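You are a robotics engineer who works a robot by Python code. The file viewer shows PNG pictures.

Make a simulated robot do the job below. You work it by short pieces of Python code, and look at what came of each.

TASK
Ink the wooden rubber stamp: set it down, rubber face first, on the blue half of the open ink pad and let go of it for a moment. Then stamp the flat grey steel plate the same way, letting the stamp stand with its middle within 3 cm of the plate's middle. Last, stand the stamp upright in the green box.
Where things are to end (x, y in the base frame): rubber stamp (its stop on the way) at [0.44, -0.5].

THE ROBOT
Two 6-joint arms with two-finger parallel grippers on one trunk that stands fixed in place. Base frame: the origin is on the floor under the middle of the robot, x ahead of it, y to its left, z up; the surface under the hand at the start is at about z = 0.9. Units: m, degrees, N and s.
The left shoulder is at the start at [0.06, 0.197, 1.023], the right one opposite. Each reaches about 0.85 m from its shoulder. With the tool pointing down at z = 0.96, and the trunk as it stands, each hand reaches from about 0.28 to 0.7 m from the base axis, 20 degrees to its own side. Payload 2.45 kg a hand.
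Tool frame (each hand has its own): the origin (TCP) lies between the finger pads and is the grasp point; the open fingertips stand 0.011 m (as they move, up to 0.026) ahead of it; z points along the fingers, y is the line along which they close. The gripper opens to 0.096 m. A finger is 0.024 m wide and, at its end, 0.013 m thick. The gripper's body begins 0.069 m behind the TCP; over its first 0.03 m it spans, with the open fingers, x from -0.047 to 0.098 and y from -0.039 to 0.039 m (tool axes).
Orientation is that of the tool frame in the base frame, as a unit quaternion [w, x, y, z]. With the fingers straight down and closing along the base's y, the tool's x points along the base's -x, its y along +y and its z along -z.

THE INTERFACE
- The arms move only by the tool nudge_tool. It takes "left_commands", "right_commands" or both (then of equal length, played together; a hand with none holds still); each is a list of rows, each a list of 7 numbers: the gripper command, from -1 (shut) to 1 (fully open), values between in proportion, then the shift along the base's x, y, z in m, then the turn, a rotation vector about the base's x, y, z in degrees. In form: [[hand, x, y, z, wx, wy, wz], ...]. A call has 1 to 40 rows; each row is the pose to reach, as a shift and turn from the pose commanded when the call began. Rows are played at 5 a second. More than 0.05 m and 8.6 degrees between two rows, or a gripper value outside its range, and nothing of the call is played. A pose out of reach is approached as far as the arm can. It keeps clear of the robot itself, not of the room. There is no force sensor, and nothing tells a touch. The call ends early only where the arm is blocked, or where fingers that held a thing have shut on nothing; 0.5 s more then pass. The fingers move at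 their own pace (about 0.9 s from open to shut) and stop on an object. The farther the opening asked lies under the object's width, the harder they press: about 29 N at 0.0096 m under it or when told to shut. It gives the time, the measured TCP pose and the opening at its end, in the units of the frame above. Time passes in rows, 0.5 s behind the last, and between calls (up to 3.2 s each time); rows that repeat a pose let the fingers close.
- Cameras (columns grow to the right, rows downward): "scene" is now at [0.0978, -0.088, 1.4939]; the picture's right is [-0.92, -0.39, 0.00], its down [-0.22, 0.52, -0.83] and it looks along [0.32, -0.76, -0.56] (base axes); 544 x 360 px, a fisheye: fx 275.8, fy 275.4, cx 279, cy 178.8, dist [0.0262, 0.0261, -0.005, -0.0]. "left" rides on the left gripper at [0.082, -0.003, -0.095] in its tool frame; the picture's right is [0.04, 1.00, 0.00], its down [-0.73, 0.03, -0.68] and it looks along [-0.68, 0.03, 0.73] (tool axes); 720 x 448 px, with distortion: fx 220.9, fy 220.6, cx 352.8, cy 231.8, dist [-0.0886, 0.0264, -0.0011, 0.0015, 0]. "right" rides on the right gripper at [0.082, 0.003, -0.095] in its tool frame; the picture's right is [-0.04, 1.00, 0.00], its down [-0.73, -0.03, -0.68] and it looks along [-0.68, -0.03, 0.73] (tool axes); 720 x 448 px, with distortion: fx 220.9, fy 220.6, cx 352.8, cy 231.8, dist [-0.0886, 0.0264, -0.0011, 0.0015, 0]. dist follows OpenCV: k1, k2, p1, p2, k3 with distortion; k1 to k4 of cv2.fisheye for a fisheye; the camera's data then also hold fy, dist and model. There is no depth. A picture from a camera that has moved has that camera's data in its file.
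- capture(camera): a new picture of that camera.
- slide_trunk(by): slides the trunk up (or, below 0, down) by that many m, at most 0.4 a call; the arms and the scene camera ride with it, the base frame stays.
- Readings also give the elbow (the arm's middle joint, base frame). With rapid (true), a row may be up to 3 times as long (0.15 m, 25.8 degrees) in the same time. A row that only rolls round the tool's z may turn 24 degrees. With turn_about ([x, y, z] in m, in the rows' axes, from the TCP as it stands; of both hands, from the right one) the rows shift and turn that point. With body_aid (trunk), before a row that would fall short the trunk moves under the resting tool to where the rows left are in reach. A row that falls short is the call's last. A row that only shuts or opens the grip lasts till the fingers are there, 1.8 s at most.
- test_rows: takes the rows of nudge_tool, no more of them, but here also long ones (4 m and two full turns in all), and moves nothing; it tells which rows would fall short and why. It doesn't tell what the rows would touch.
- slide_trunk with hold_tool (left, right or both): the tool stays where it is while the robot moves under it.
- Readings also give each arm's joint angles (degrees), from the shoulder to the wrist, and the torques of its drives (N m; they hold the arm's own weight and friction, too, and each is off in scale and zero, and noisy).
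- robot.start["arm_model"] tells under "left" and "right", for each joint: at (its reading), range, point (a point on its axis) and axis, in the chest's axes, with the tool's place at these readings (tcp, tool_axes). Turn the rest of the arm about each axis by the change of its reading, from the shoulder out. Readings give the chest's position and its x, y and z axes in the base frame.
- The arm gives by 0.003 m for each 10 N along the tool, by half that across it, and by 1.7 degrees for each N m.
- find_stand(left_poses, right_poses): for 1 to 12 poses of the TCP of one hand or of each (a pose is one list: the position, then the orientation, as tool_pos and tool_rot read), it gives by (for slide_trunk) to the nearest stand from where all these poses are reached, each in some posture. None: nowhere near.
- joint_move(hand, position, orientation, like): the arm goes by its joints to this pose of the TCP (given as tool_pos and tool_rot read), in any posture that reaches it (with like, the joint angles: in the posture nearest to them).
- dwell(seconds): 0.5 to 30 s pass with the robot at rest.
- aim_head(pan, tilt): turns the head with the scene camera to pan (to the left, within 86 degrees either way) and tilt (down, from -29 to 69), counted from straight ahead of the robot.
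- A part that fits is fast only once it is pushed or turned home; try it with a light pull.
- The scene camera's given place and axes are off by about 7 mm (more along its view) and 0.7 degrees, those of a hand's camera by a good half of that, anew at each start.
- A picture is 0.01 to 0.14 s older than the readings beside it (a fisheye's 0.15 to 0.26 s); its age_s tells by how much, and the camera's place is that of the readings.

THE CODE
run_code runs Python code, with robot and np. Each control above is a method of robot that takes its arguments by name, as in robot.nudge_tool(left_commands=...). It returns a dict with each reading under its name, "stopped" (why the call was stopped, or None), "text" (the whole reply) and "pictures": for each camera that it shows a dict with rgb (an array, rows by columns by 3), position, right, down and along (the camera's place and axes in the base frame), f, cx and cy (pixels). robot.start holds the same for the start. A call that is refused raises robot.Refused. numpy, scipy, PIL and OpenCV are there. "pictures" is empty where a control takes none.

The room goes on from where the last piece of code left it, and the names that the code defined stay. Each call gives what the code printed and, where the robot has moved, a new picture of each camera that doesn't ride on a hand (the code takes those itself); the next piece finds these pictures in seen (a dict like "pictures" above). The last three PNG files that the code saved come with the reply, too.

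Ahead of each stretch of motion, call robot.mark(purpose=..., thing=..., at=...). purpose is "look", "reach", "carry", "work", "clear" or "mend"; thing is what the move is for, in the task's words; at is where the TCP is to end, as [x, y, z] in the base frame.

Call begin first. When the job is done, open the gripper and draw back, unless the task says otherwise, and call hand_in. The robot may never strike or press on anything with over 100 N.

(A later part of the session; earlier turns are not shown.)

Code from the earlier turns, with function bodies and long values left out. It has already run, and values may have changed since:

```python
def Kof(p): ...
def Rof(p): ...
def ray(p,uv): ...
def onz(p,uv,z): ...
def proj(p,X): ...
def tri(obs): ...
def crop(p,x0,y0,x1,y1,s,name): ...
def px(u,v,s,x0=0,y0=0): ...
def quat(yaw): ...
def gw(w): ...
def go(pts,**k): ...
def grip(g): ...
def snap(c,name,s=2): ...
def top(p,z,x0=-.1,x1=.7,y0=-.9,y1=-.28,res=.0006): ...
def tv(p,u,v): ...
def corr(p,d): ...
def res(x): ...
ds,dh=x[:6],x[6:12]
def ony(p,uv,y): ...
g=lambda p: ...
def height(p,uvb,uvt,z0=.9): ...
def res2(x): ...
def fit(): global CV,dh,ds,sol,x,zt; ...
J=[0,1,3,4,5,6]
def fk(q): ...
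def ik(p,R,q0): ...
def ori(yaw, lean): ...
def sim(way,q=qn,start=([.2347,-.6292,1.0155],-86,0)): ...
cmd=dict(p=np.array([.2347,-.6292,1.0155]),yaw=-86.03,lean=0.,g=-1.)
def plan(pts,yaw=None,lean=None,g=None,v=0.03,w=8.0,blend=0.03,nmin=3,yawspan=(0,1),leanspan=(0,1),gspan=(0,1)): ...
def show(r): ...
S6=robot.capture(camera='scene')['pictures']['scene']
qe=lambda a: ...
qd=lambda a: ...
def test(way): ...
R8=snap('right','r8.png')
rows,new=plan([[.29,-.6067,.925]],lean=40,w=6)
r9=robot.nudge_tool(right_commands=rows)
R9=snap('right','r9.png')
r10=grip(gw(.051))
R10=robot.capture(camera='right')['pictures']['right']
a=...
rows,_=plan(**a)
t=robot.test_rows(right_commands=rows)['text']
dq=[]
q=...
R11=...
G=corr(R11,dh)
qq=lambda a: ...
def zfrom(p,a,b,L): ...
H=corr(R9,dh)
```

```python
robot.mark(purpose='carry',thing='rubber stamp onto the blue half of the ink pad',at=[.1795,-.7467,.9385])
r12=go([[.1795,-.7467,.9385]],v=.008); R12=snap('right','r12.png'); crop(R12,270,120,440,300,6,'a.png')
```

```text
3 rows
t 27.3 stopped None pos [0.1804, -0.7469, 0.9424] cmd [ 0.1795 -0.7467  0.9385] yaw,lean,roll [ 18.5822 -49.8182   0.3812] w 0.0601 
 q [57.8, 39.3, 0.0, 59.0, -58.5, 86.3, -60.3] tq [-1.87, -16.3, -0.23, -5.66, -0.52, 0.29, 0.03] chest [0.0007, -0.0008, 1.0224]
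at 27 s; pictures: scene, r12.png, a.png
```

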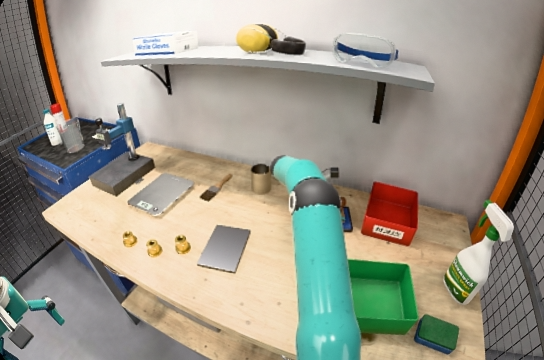

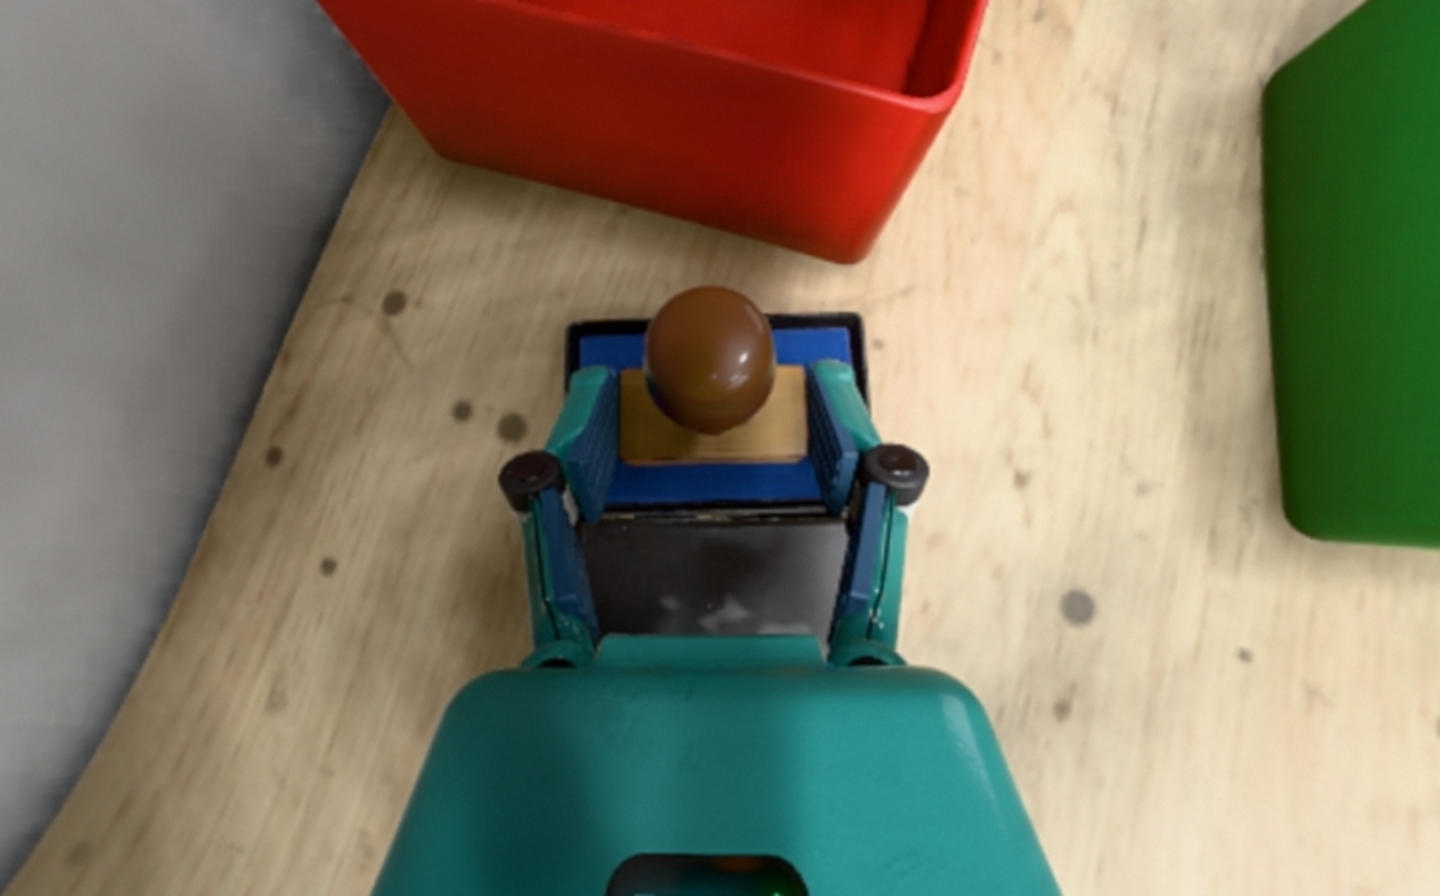

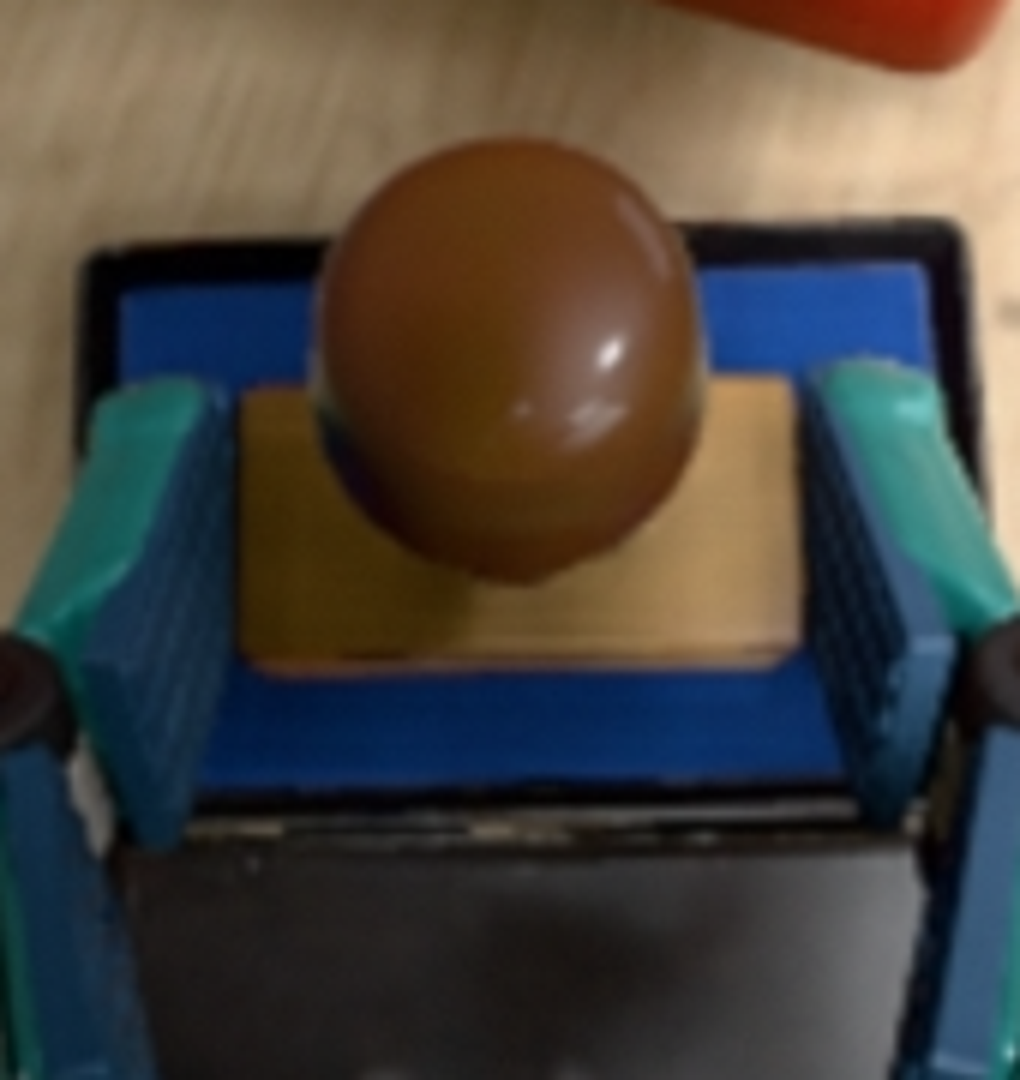

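```python
robot.mark(purpose='clear',thing='rubber stamp standing on the ink pad',at=[.1665,-.7514,.940])
rows,new=plan([[.1665,-.7514,.940]],lean=0,w=6)
for k,row in enumerate(rows): row[0]=gw(.088); row[3]+=.004*(1-(k+1)/len(rows))
rows=[[gw(.088),0,0,0,0,0,0]]+rows
r13=robot.nudge_tool(right_commands=rows); cmd.update(new); cmd['g']=gw(.088); show(r13)
R13=snap('right','r13.png'); crop(R13,270,150,440,330,6,'a.png')
```

```text
t 30.6 stopped None pos [0.1661, -0.7522, 0.9415] cmd [ 0.1665 -0.7514  0.94  ] yaw,lean,roll [18.5286  0.1684  0.3208] w 0.088 
 q [77.4, 31.1, 0.0, 55.0, -4.4, 74.6, -95.4] tq [-1.37, -18.31, -0.21, -7.15, -0.15, 0.03, 0.02] chest [0.0007, -0.0014, 1.0222]
at 31 s; pictures: scene, r13.png, a.png
```

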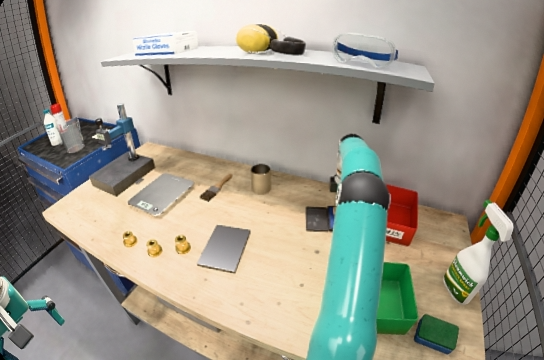

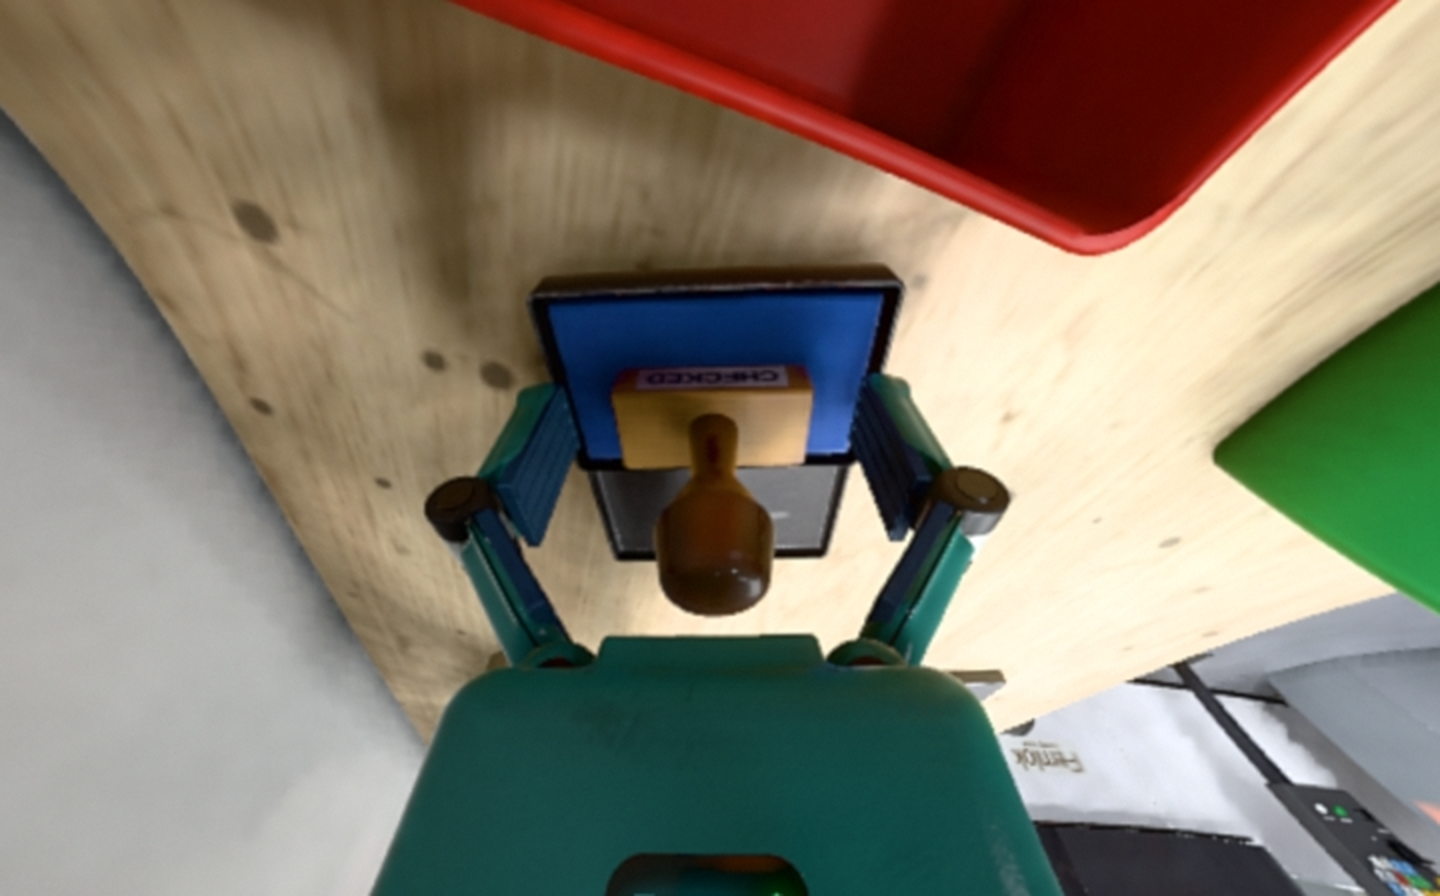

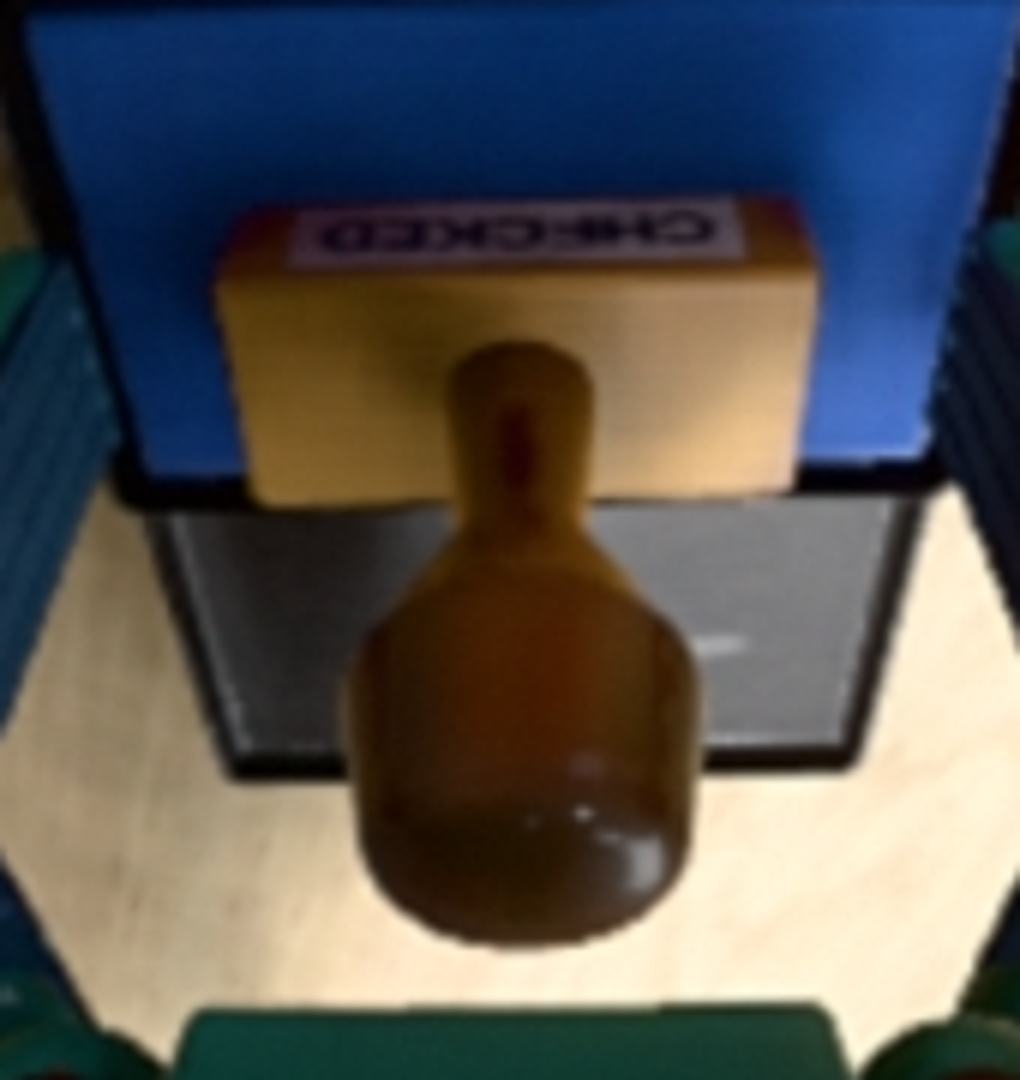

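```python
G=corr(R13,dh); q3=lambda a:px(*a,6,270,150); G2=corr(R12,dh)
print(zfrom(G,q3((215,284)),q3((820,269)),.0603),zfrom(G,q3((253,508)),q3((797,492)),.0603))
T=[tri([(G,q3(a)),(G2,qq(b))]) for a,b in [((215,284),(242,390)),((820,269),(792,377)),((253,508),(235,648)),((797,492),(806,638))]]
print(T); c=np.mean([t[0] for t in T],0); print(c)
print('blue',tri([(G,px(549,304,2)),(G2,qq((121,290)))]),tri([(G,px(883,293,2)),(G2,qq((922,264)))]))
if c[2]>.9275 and np.linalg.norm(c[:2]-cmd['p'][:2])<.004:
    robot.mark(purpose='reach',thing='inked rubber stamp',at=[.1665,-.7514,.939])
    r14=robot.nudge_tool(right_commands=[[gw(.075),0,0,-.001,0,0,0],[gw(.051),0,0,-.001,0,0,0]]); cmd['p']=cmd['p']+[0,0,-.001]; cmd['g']=gw(.051); show(r14)
    R14=robot.capture(camera='right')['pictures']['right']; crop(R14,270,150,440,330,6,'a.png')
```

```text
(array([ 0.1699, -0.7843,  0.9264]), array([ 0.1509, -0.727 ,  0.9264])) (array([ 0.1955, -0.7756,  0.9306]), array([ 0.1759, -0.7186,  0.9306]))
[(array([ 0.1663, -0.7836,  0.9311]), [array([ 0.6, -0.1]), array([-0.6, -0.1])]), (array([ 0.1483, -0.7286,  0.9309]), [array([0.9, 0.1]), array([-0.8,  0.1])]), (array([ 0.1929, -0.7751,  0.933 ]), [array([ 0.8, -0.1]), array([-0.9, -0.1])]), (array([ 0.1747, -0.7194,  0.9322]), [array([-0., -0.]), array([ 0., -0.])])]
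[ 0.1705 -0.7517  0.9318]
blue (array([ 0.1534, -0.8078,  0.9124]), [array([-0.4,  0. ]), array([0.3, 0. ])]) (array([ 0.1224, -0.7153,  0.9124]), [array([0.4, 0. ]), array([-0.3,  0.1])])
at 31 s; pictures: none, as the robot has not moved
```

```python
robot.mark(purpose='reach',thing='inked rubber stamp',at=[.17,-.7508,.9385])
d=[.0035,.0006,-.0015]
r14=robot.nudge_tool(right_commands=[[gw(.075),*d,0,0,0],[gw(.051),*d,0,0,0]]); cmd['p']=cmd['p']+d; cmd['g']=gw(.051); show(r14)
R14=robot.capture(camera='right')['pictures']['right']; crop(R14,270,150,440,330,6,'a.png')
if .057<r14['right_gripper_width']<.062:
    robot.mark(purpose='carry',thing='inked rubber stamp to the middle of the steel plate',at=[.439,-.504,.935])
    r15=go([[.17,-.7508,.975],[.439,-.504,.975],[.439,-.504,.943]],yaw=12.5,v=.035,blend=.03,yawspan=(.1,.9))
    R15=snap('right','r15.png'); crop(R15,270,150,440,330,6,'b.png')
```

```text
t 31.5 stopped None pos [0.17, -0.7506, 0.9403] cmd [ 0.17   -0.7508  0.9385] yaw,lean,roll [18.5289  0.0553  0.3393] w 0.0601 
 q [76.9, 31.1, 0.0, 55.3, -4.7, 74.3, -94.8] tq [-1.39, -18.29, -0.24, -7.04, 0.0, -0.04, 0.0] chest [0.0007, -0.0012, 1.0222]
15 rows
t 34.9 stopped None pos [0.4399, -0.5046, 0.9425] cmd [ 0.439 -0.504  0.943] yaw,lean,roll [12.6299 -0.1013  0.1265] w 0.0601 
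 q [32.3, 23.4, 0.0, 84.3, -18.9, 62.7, -37.6] tq [-3.78, -15.49, -0.27, -6.15, -0.15, -0.03, 0.02] chest [0.0009, -0.0012, 1.0222]
at 35 s; pictures: scene, a.png, r15.png, b.png
```

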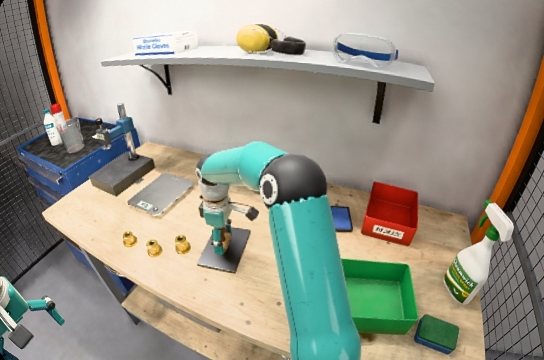

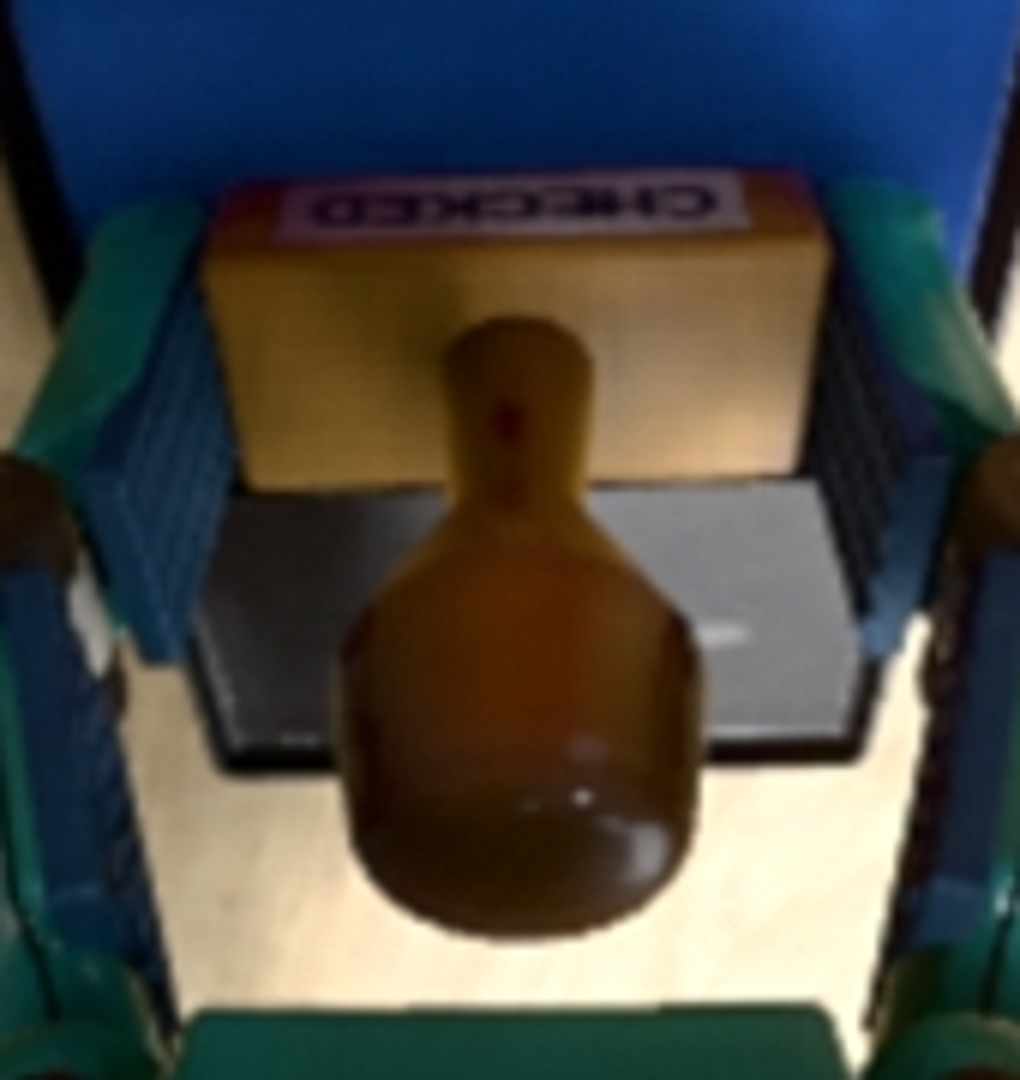

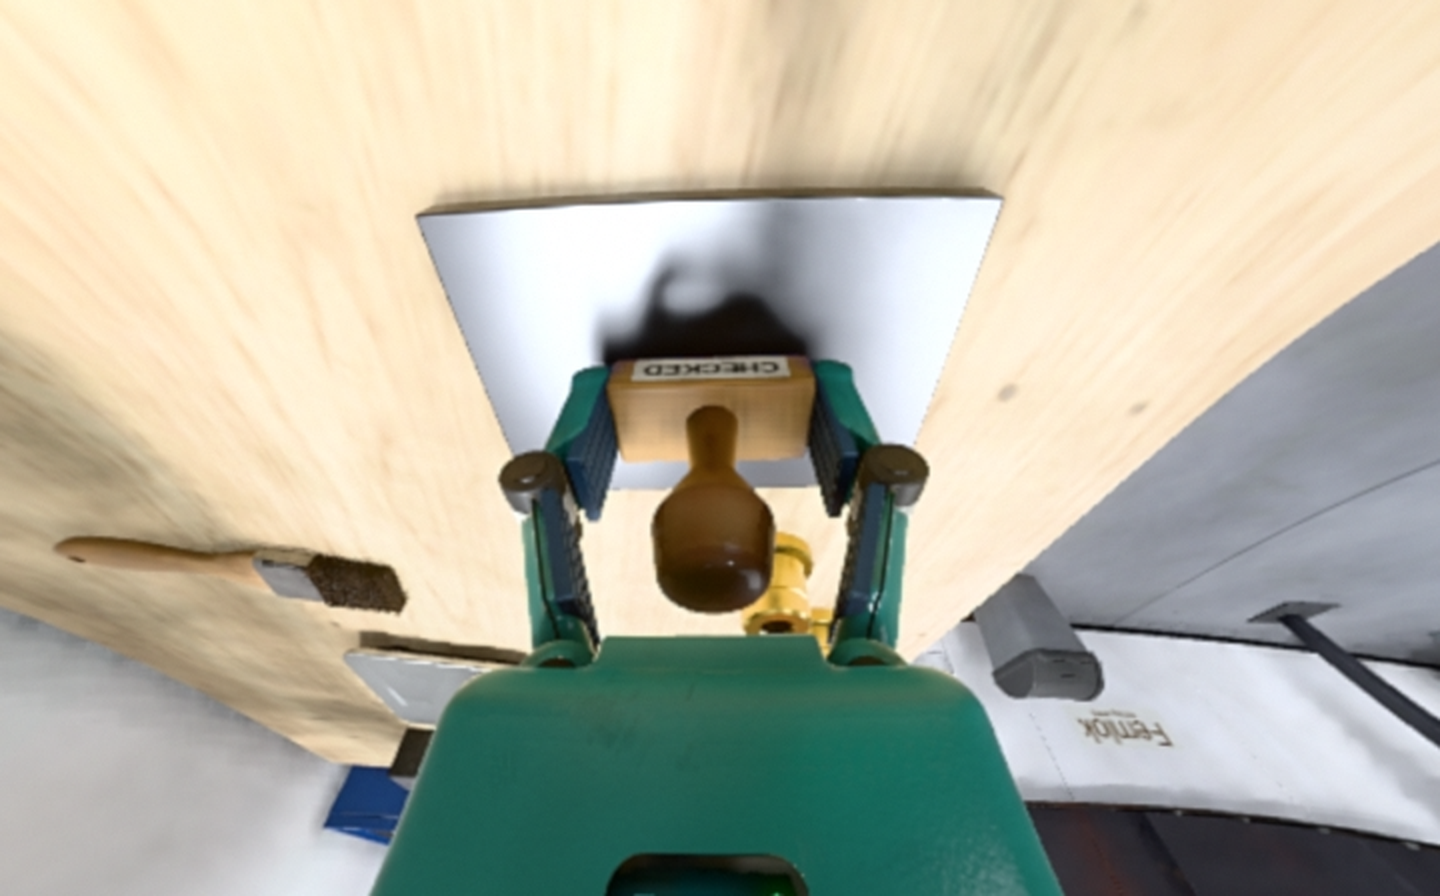

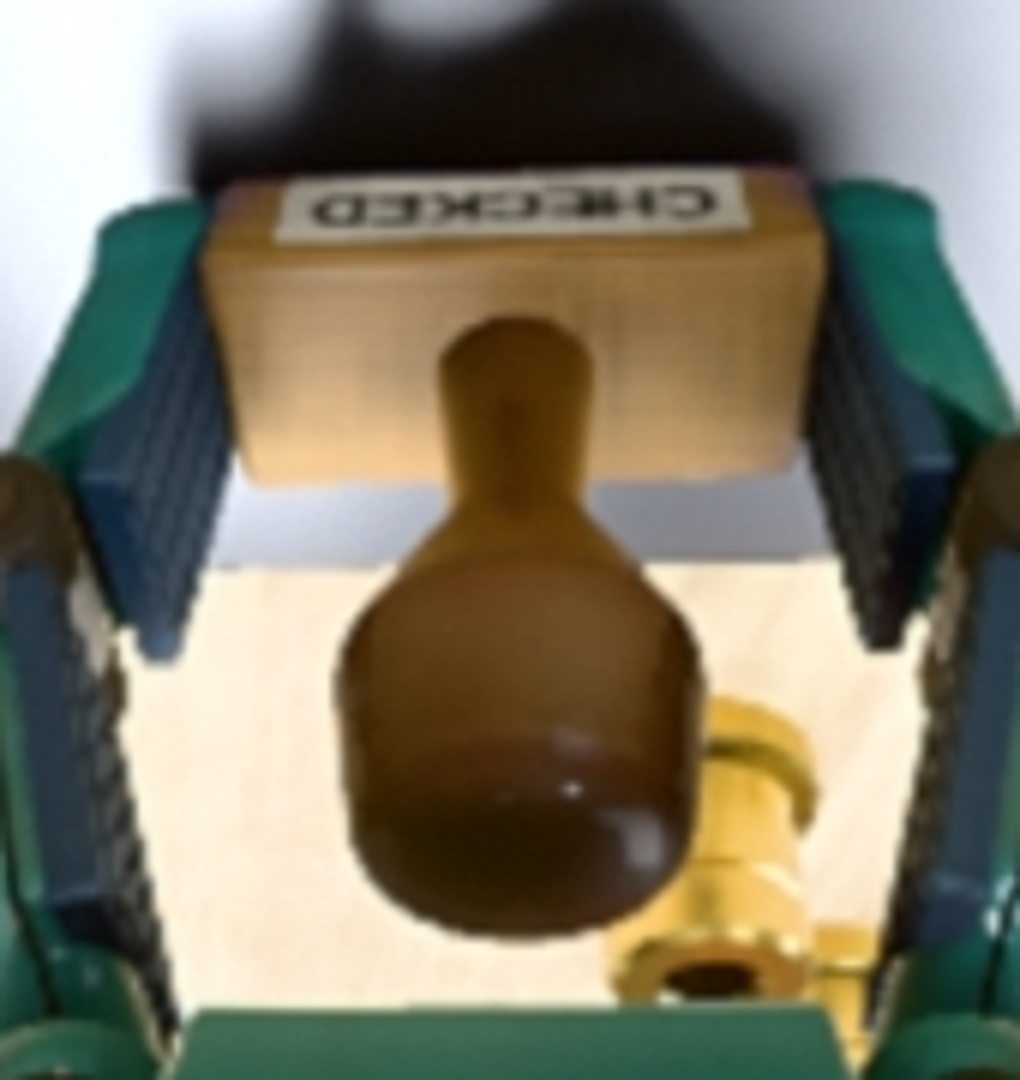

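```python
G=corr(R15,dh); print(zfrom(G,px(417,215,2),px(1004,198,2),.157))
robot.mark(purpose='carry',thing='inked rubber stamp onto the steel plate',at=[.439,-.504,.935])
r16=go([[.439,-.504,.935]],v=.008,nmin=2); R16=robot.capture(camera='right')['pictures']['right']; crop(R16,270,150,440,330,6,'b.png')
```

```text
(array([ 0.4028, -0.5933,  0.9098]), array([ 0.37  , -0.4398,  0.9098]))
2 rows
t 35.5 stopped None pos [0.4391, -0.5038, 0.9367] cmd [ 0.439 -0.504  0.935] yaw,lean,roll [12.6299 -0.1013  0.1265] w 0.0601 
 q [32.6, 23.9, 0.0, 84.6, -18.9, 62.0, -37.7] tq [-3.13, -13.16, -0.22, -5.44, -0.06, -0.13, -0.03] chest [0.0007, -0.0011, 1.0223]
at 36 s; pictures: scene, b.png
```

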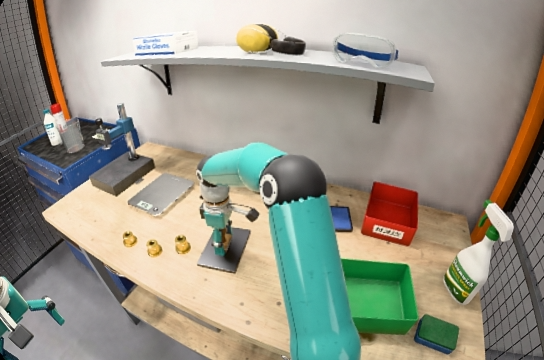

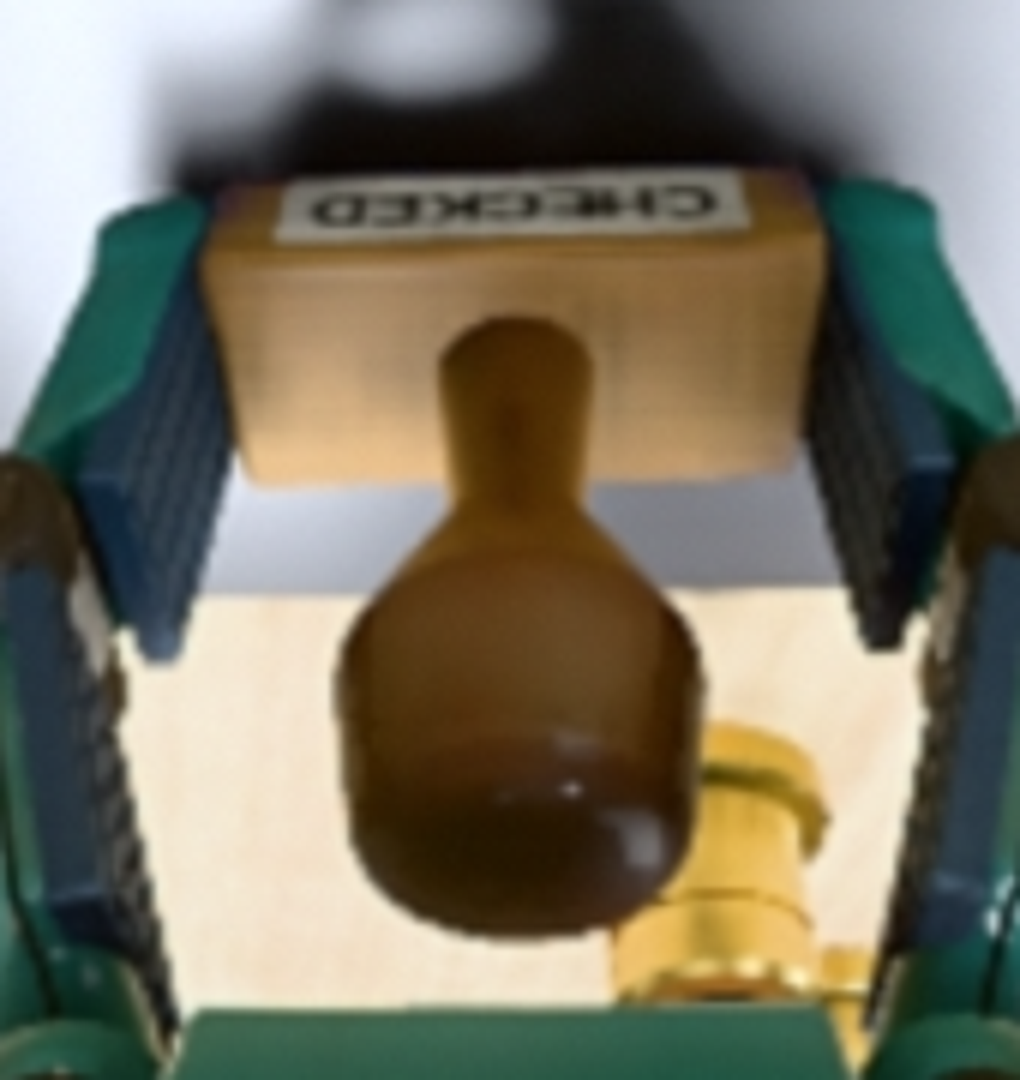

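```python
robot.mark(purpose='clear',thing='rubber stamp standing on the steel plate',at=[.439,-.504,.935])
grip(gw(.088)); r17=robot.dwell(seconds=1.5); show(r17)
R17=snap('right','r17.png'); S17=robot.capture(camera='scene')['pictures']['scene']; crop(S17,330,245,435,345,10,'a.png')
Sc=corr(S6,ds)
c1=onz(Sc,px(732,752,10,345,245),.971); c2=onz(Sc,px(640,187,10,345,245),.971); c3=onz(CV['E'],px(364,649,2),.971); c4=onz(CV['E'],px(139,663,2),.971)
print(c1,c2,c3,c4,(c1+c2+c3+c4)/4)
print('floor corner',tri([(Sc,px(540,365,10,345,245)),(CV['B'],px(300,459,2)),(CV['C'],px(216,535,2))]))
```

```text
t 36.5 stopped None pos [0.4386, -0.5043, 0.9334] cmd [ 0.439 -0.504  0.935] yaw,lean,roll [12.63   -0.0887  0.2404] w 0.0879 
 q [32.7, 23.9, 0.0, 85.0, -19.0, 61.5, -37.6] tq [-4.0, -15.38, -0.23, -6.14, -0.06, 0.01, 0.0] chest [0.0009, -0.0013, 1.0222]
t 38.0 stopped None pos [0.4386, -0.5043, 0.9335] cmd [ 0.439 -0.504  0.935] yaw,lean,roll [12.6297  0.0252  0.2278] w 0.0879 
 q [32.7, 23.9, 0.0, 84.9, -19.0, 61.5, -37.6] tq [-3.92, -14.93, -0.21, -6.28, -0.06, 0.03, 0.01] chest [0.0008, -0.0012, 1.0222]
[-0.0802 -0.4202  0.971 ] [-0.0471 -0.575   0.971 ] [ 0.1455 -0.5309  0.971 ] [ 0.1111 -0.3786  0.971 ] [ 0.0323 -0.4762  0.971 ]
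floor corner (array([-0.0427, -0.5681,  0.9023]), [array([-0., -0.]), array([0.1, 0.3]), array([-0.2, -0.4])])
at 38 s; pictures: scene, r17.png, a.png
```

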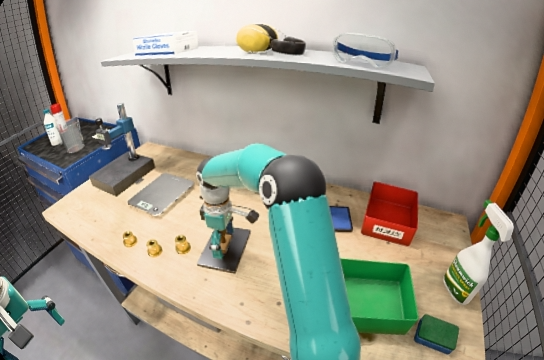

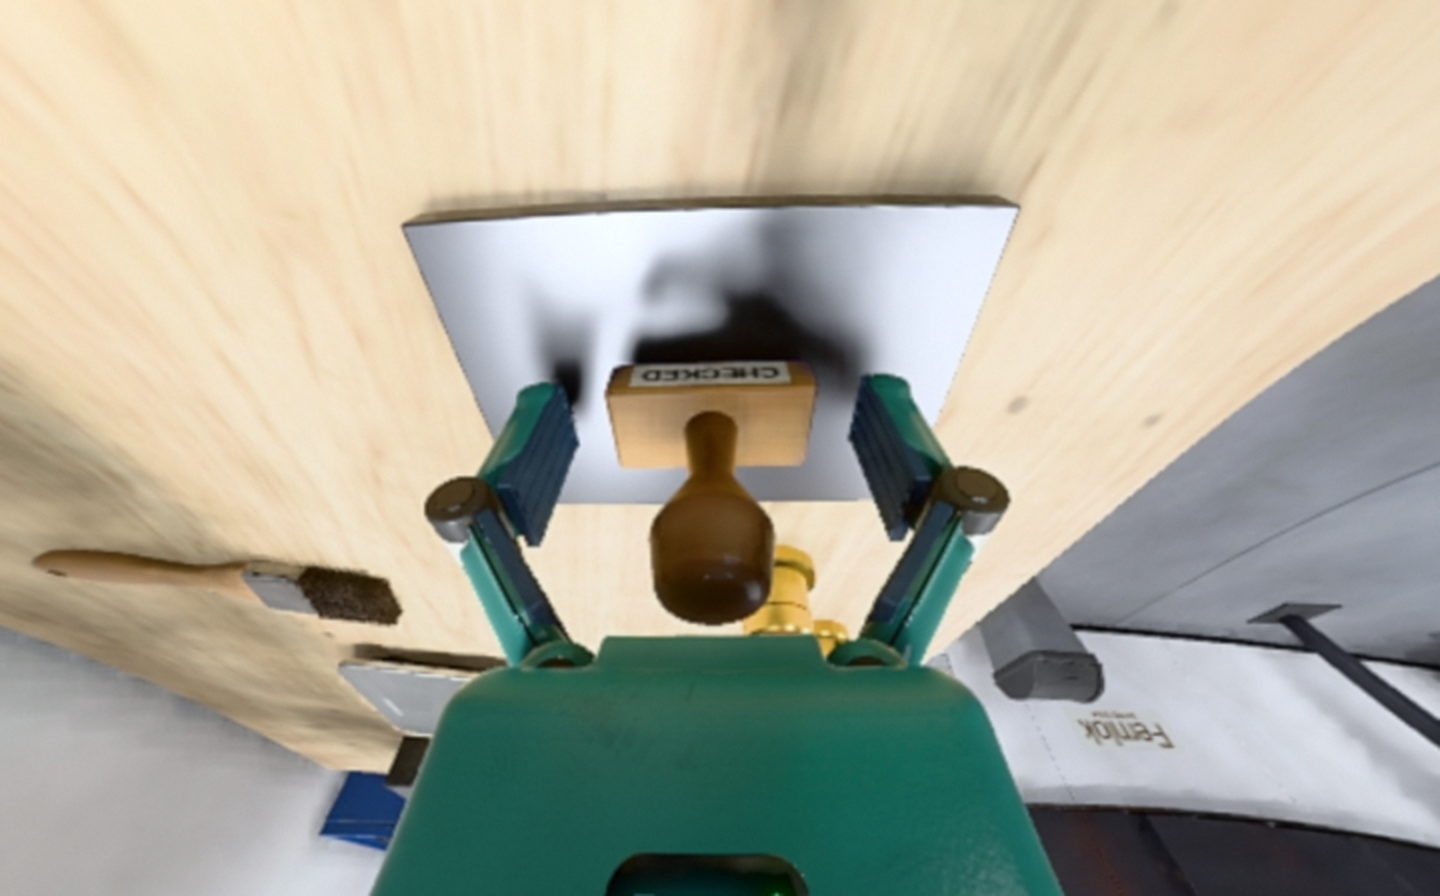

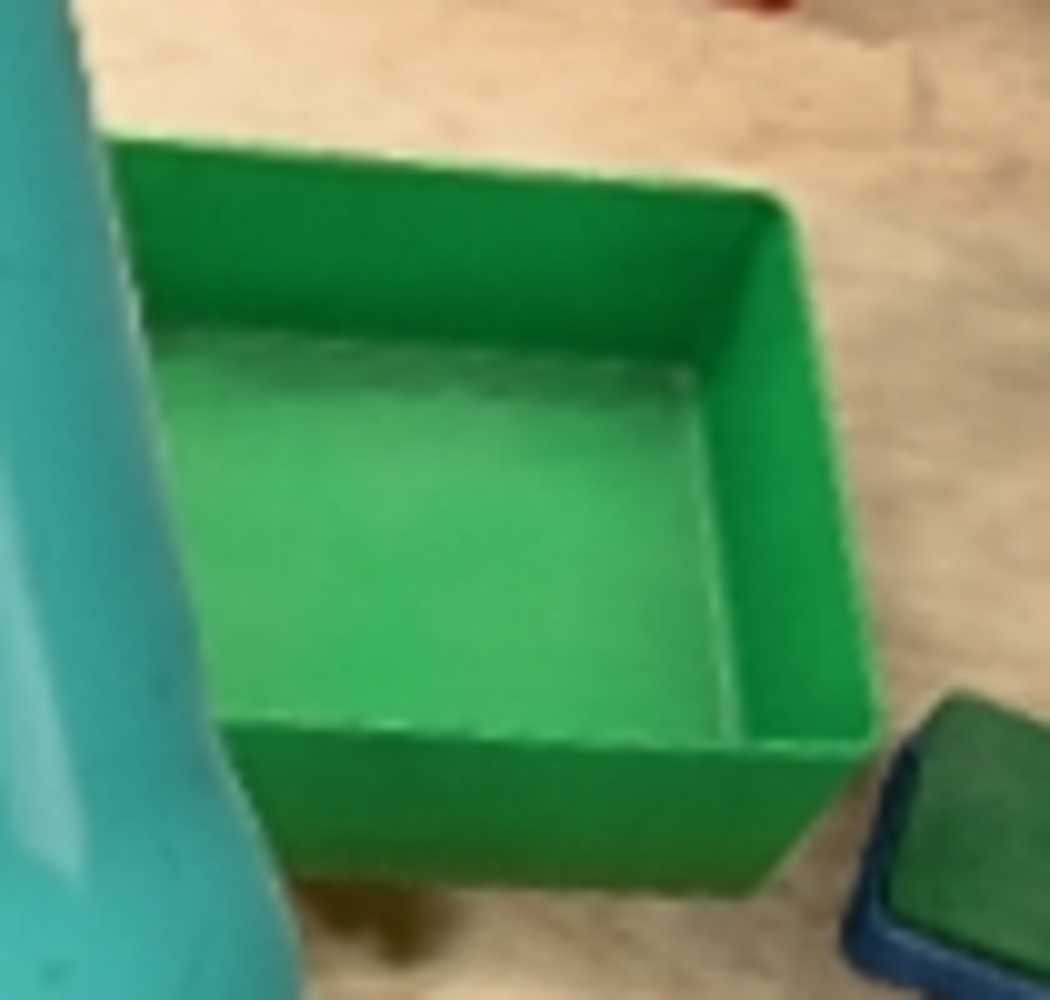

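```python
robot.mark(purpose='reach',thing='rubber stamp on the plate',at=[.439,-.504,.9375])
d=[0,0,.0028]
r18=robot.nudge_tool(right_commands=[[gw(.075),*d,0,0,0],[gw(.051),*d,0,0,0]]); cmd['p']=cmd['p']+d; cmd['g']=gw(.051); show(r18)
R18=robot.capture(camera='right')['pictures']['right']; crop(R18,270,150,440,330,6,'a.png')
a=dict(pts=[[.439,-.504,.995],[.22,-.489,1.035],[.032,-.476,1.035],[.032,-.476,.940]],v=.04,blend=.045)
t=robot.test_rows(right_commands=plan(**a)[0])['text']; print(t)
if 'every row' in t and .057<r18['right_gripper_width']<.062:
    robot.mark(purpose='carry',thing='rubber stamp into the green box',at=[.032,-.476,.928])
    r19=go(**a); R19=snap('right','r19.png'); S19=snap('scene','s19.png',3)
```

```text
t 38.9 stopped None pos [0.4395, -0.5057, 0.9381] cmd [ 0.439  -0.504   0.9378] yaw,lean,roll [12.6299 -0.1013  0.1265] w 0.0601 
 q [32.5, 23.9, 0.0, 84.5, -19.0, 62.1, -37.6] tq [-3.98, -15.05, -0.23, -5.9, -0.08, 0.02, 0.05] chest [0.0008, -0.0012, 1.0222]
every row is in reach
17 rows
t 42.8 stopped None pos [0.0327, -0.4756, 0.9388] cmd [ 0.032 -0.476  0.94 ] yaw,lean,roll [12.63   -0.0887  0.2404] w 0.0601 
 q [97.2, -14.8, 0.0, 133.2, 3.5, 41.9, -112.1] tq [0.53, -6.82, -0.19, -5.78, 0.01, -0.11, -0.04] chest [0.0006, -0.0012, 1.0222]
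at 43 s; pictures: scene, a.png, r19.png, s19.png
```

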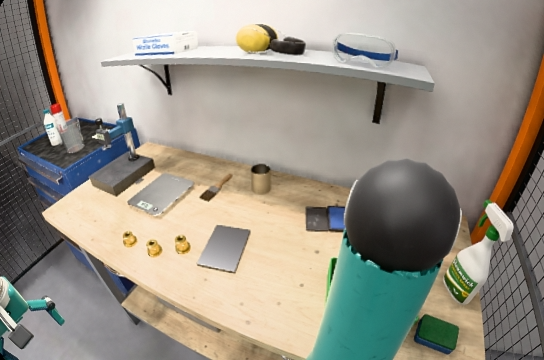

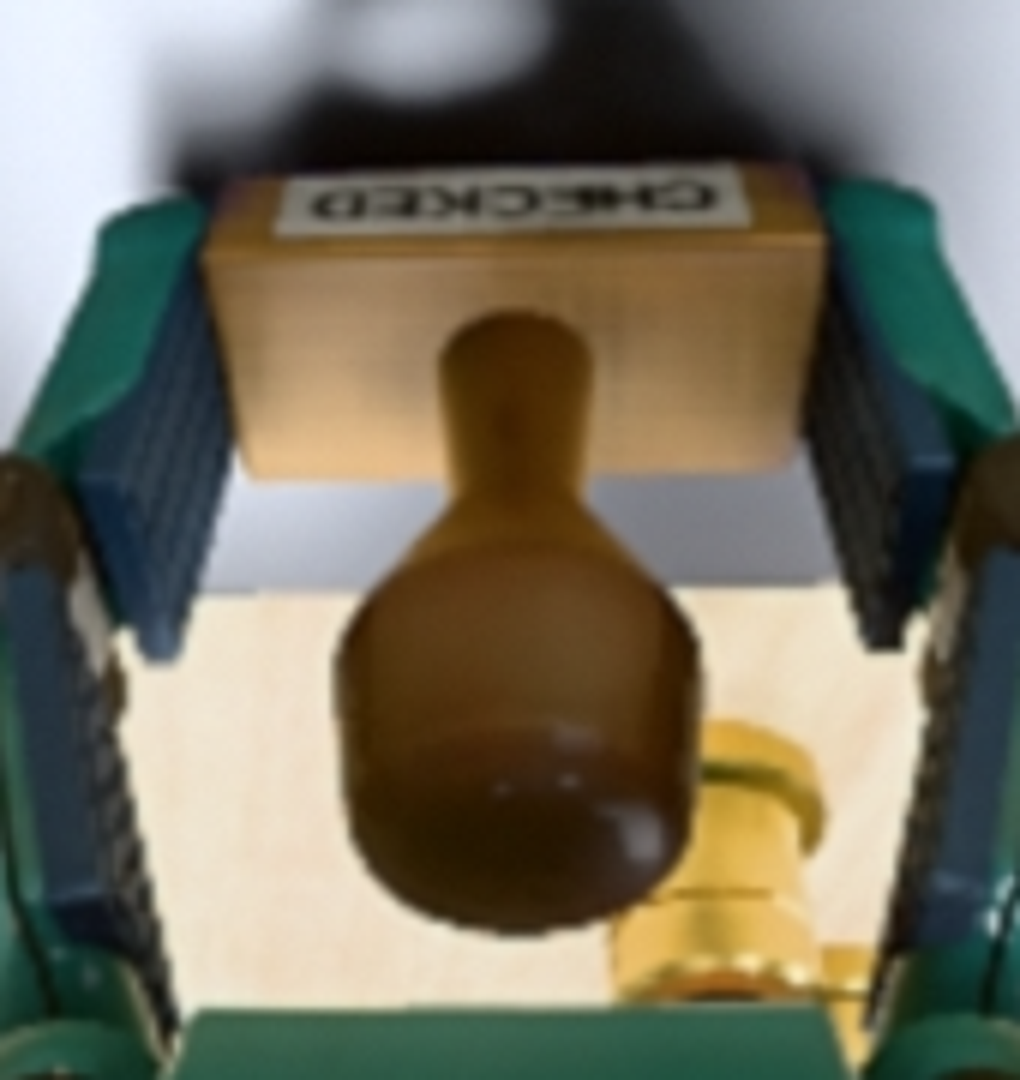

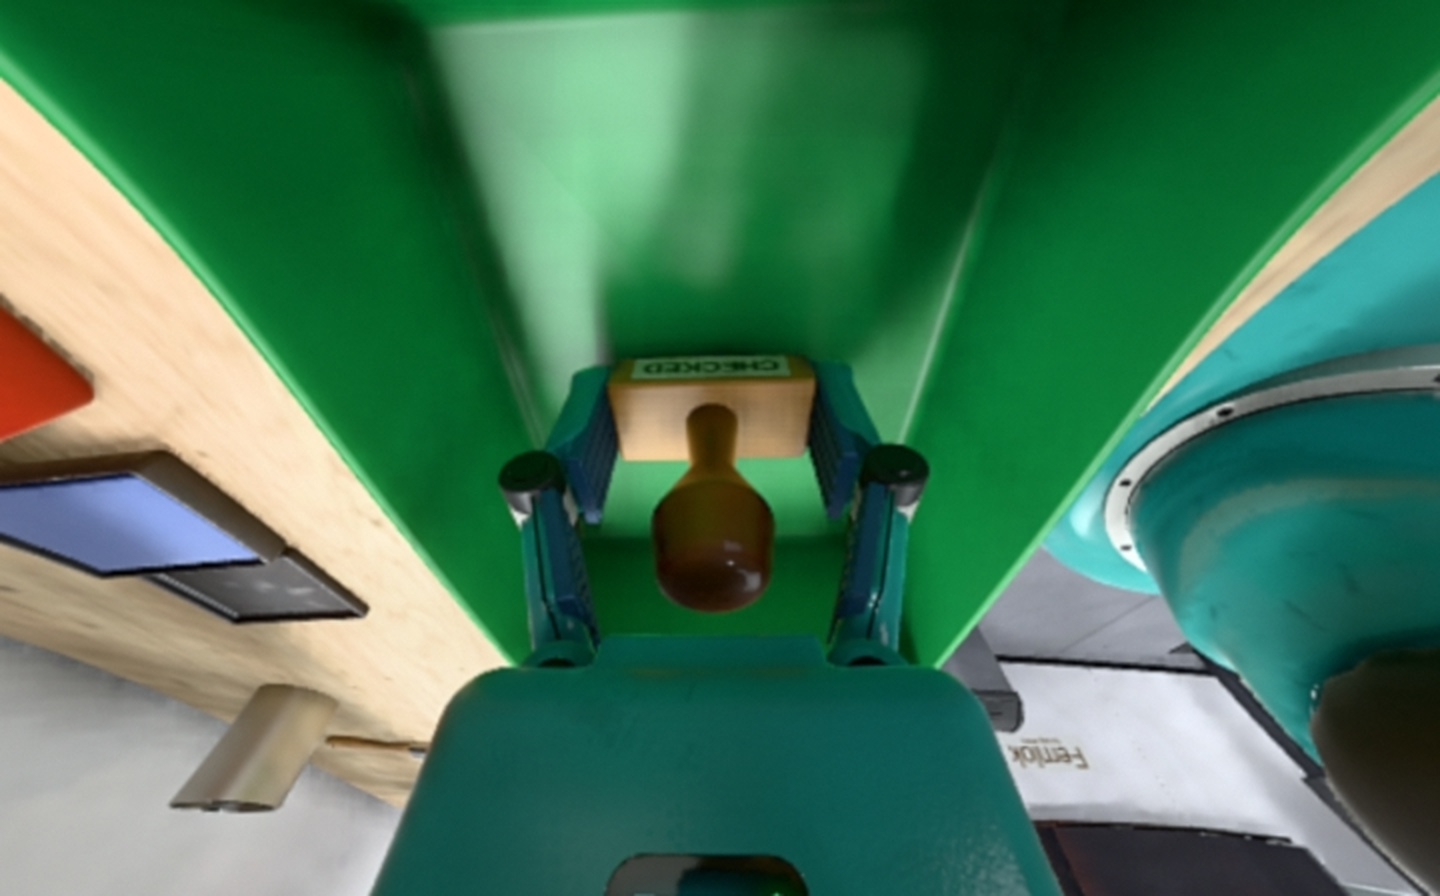

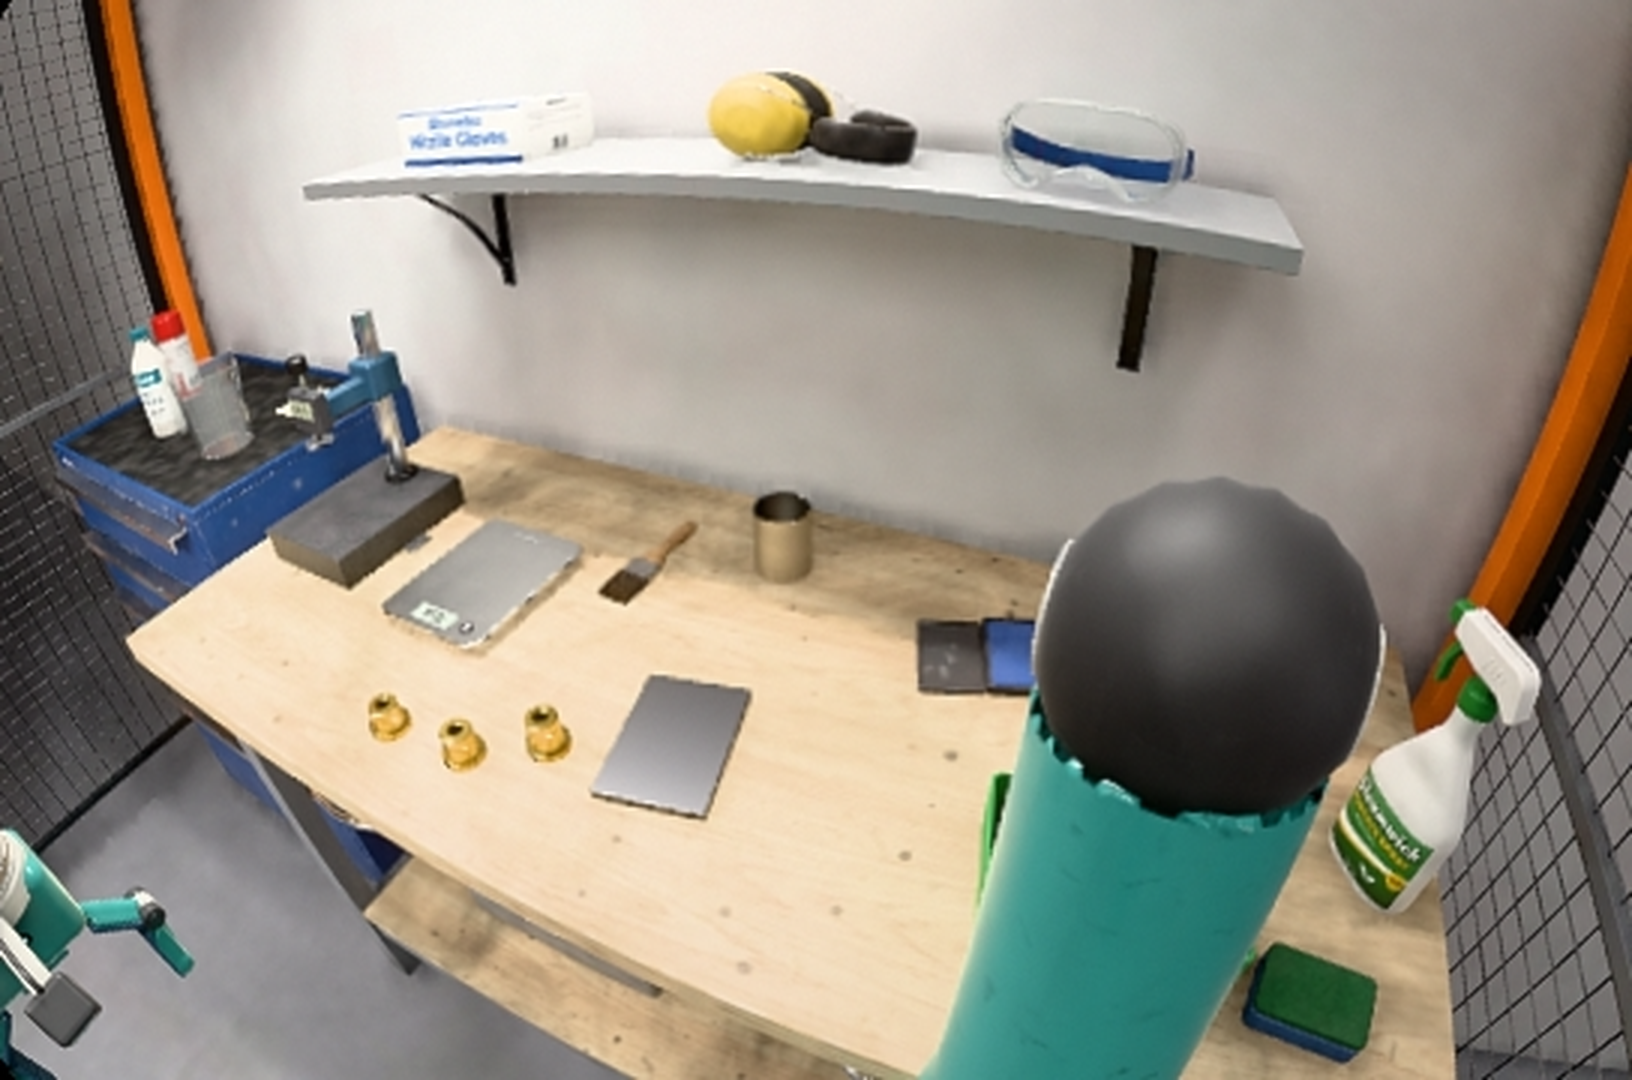

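```python
robot.mark(purpose='carry',thing='rubber stamp onto the floor of the green box',at=[.032,-.476,.929])
r20=go([[.032,-.476,.929]],v=.008,nmin=2); R20=robot.capture(camera='right')['pictures']['right']; crop(R20,270,150,440,330,6,'b.png')
```

```text
2 rows
t 43.6 stopped None pos [0.0306, -0.4765, 0.9303] cmd [ 0.032 -0.476  0.929] yaw,lean,roll [12.6299 -0.1013  0.1265] w 0.0601 
 q [97.2, -13.5, 0.0, 134.3, 3.7, 39.5, -112.3] tq [0.33, -7.84, -0.21, -5.03, -0.01, 0.0, -0.03] chest [0.0005, -0.0012, 1.0223]
at 44 s; pictures: scene, b.png
```

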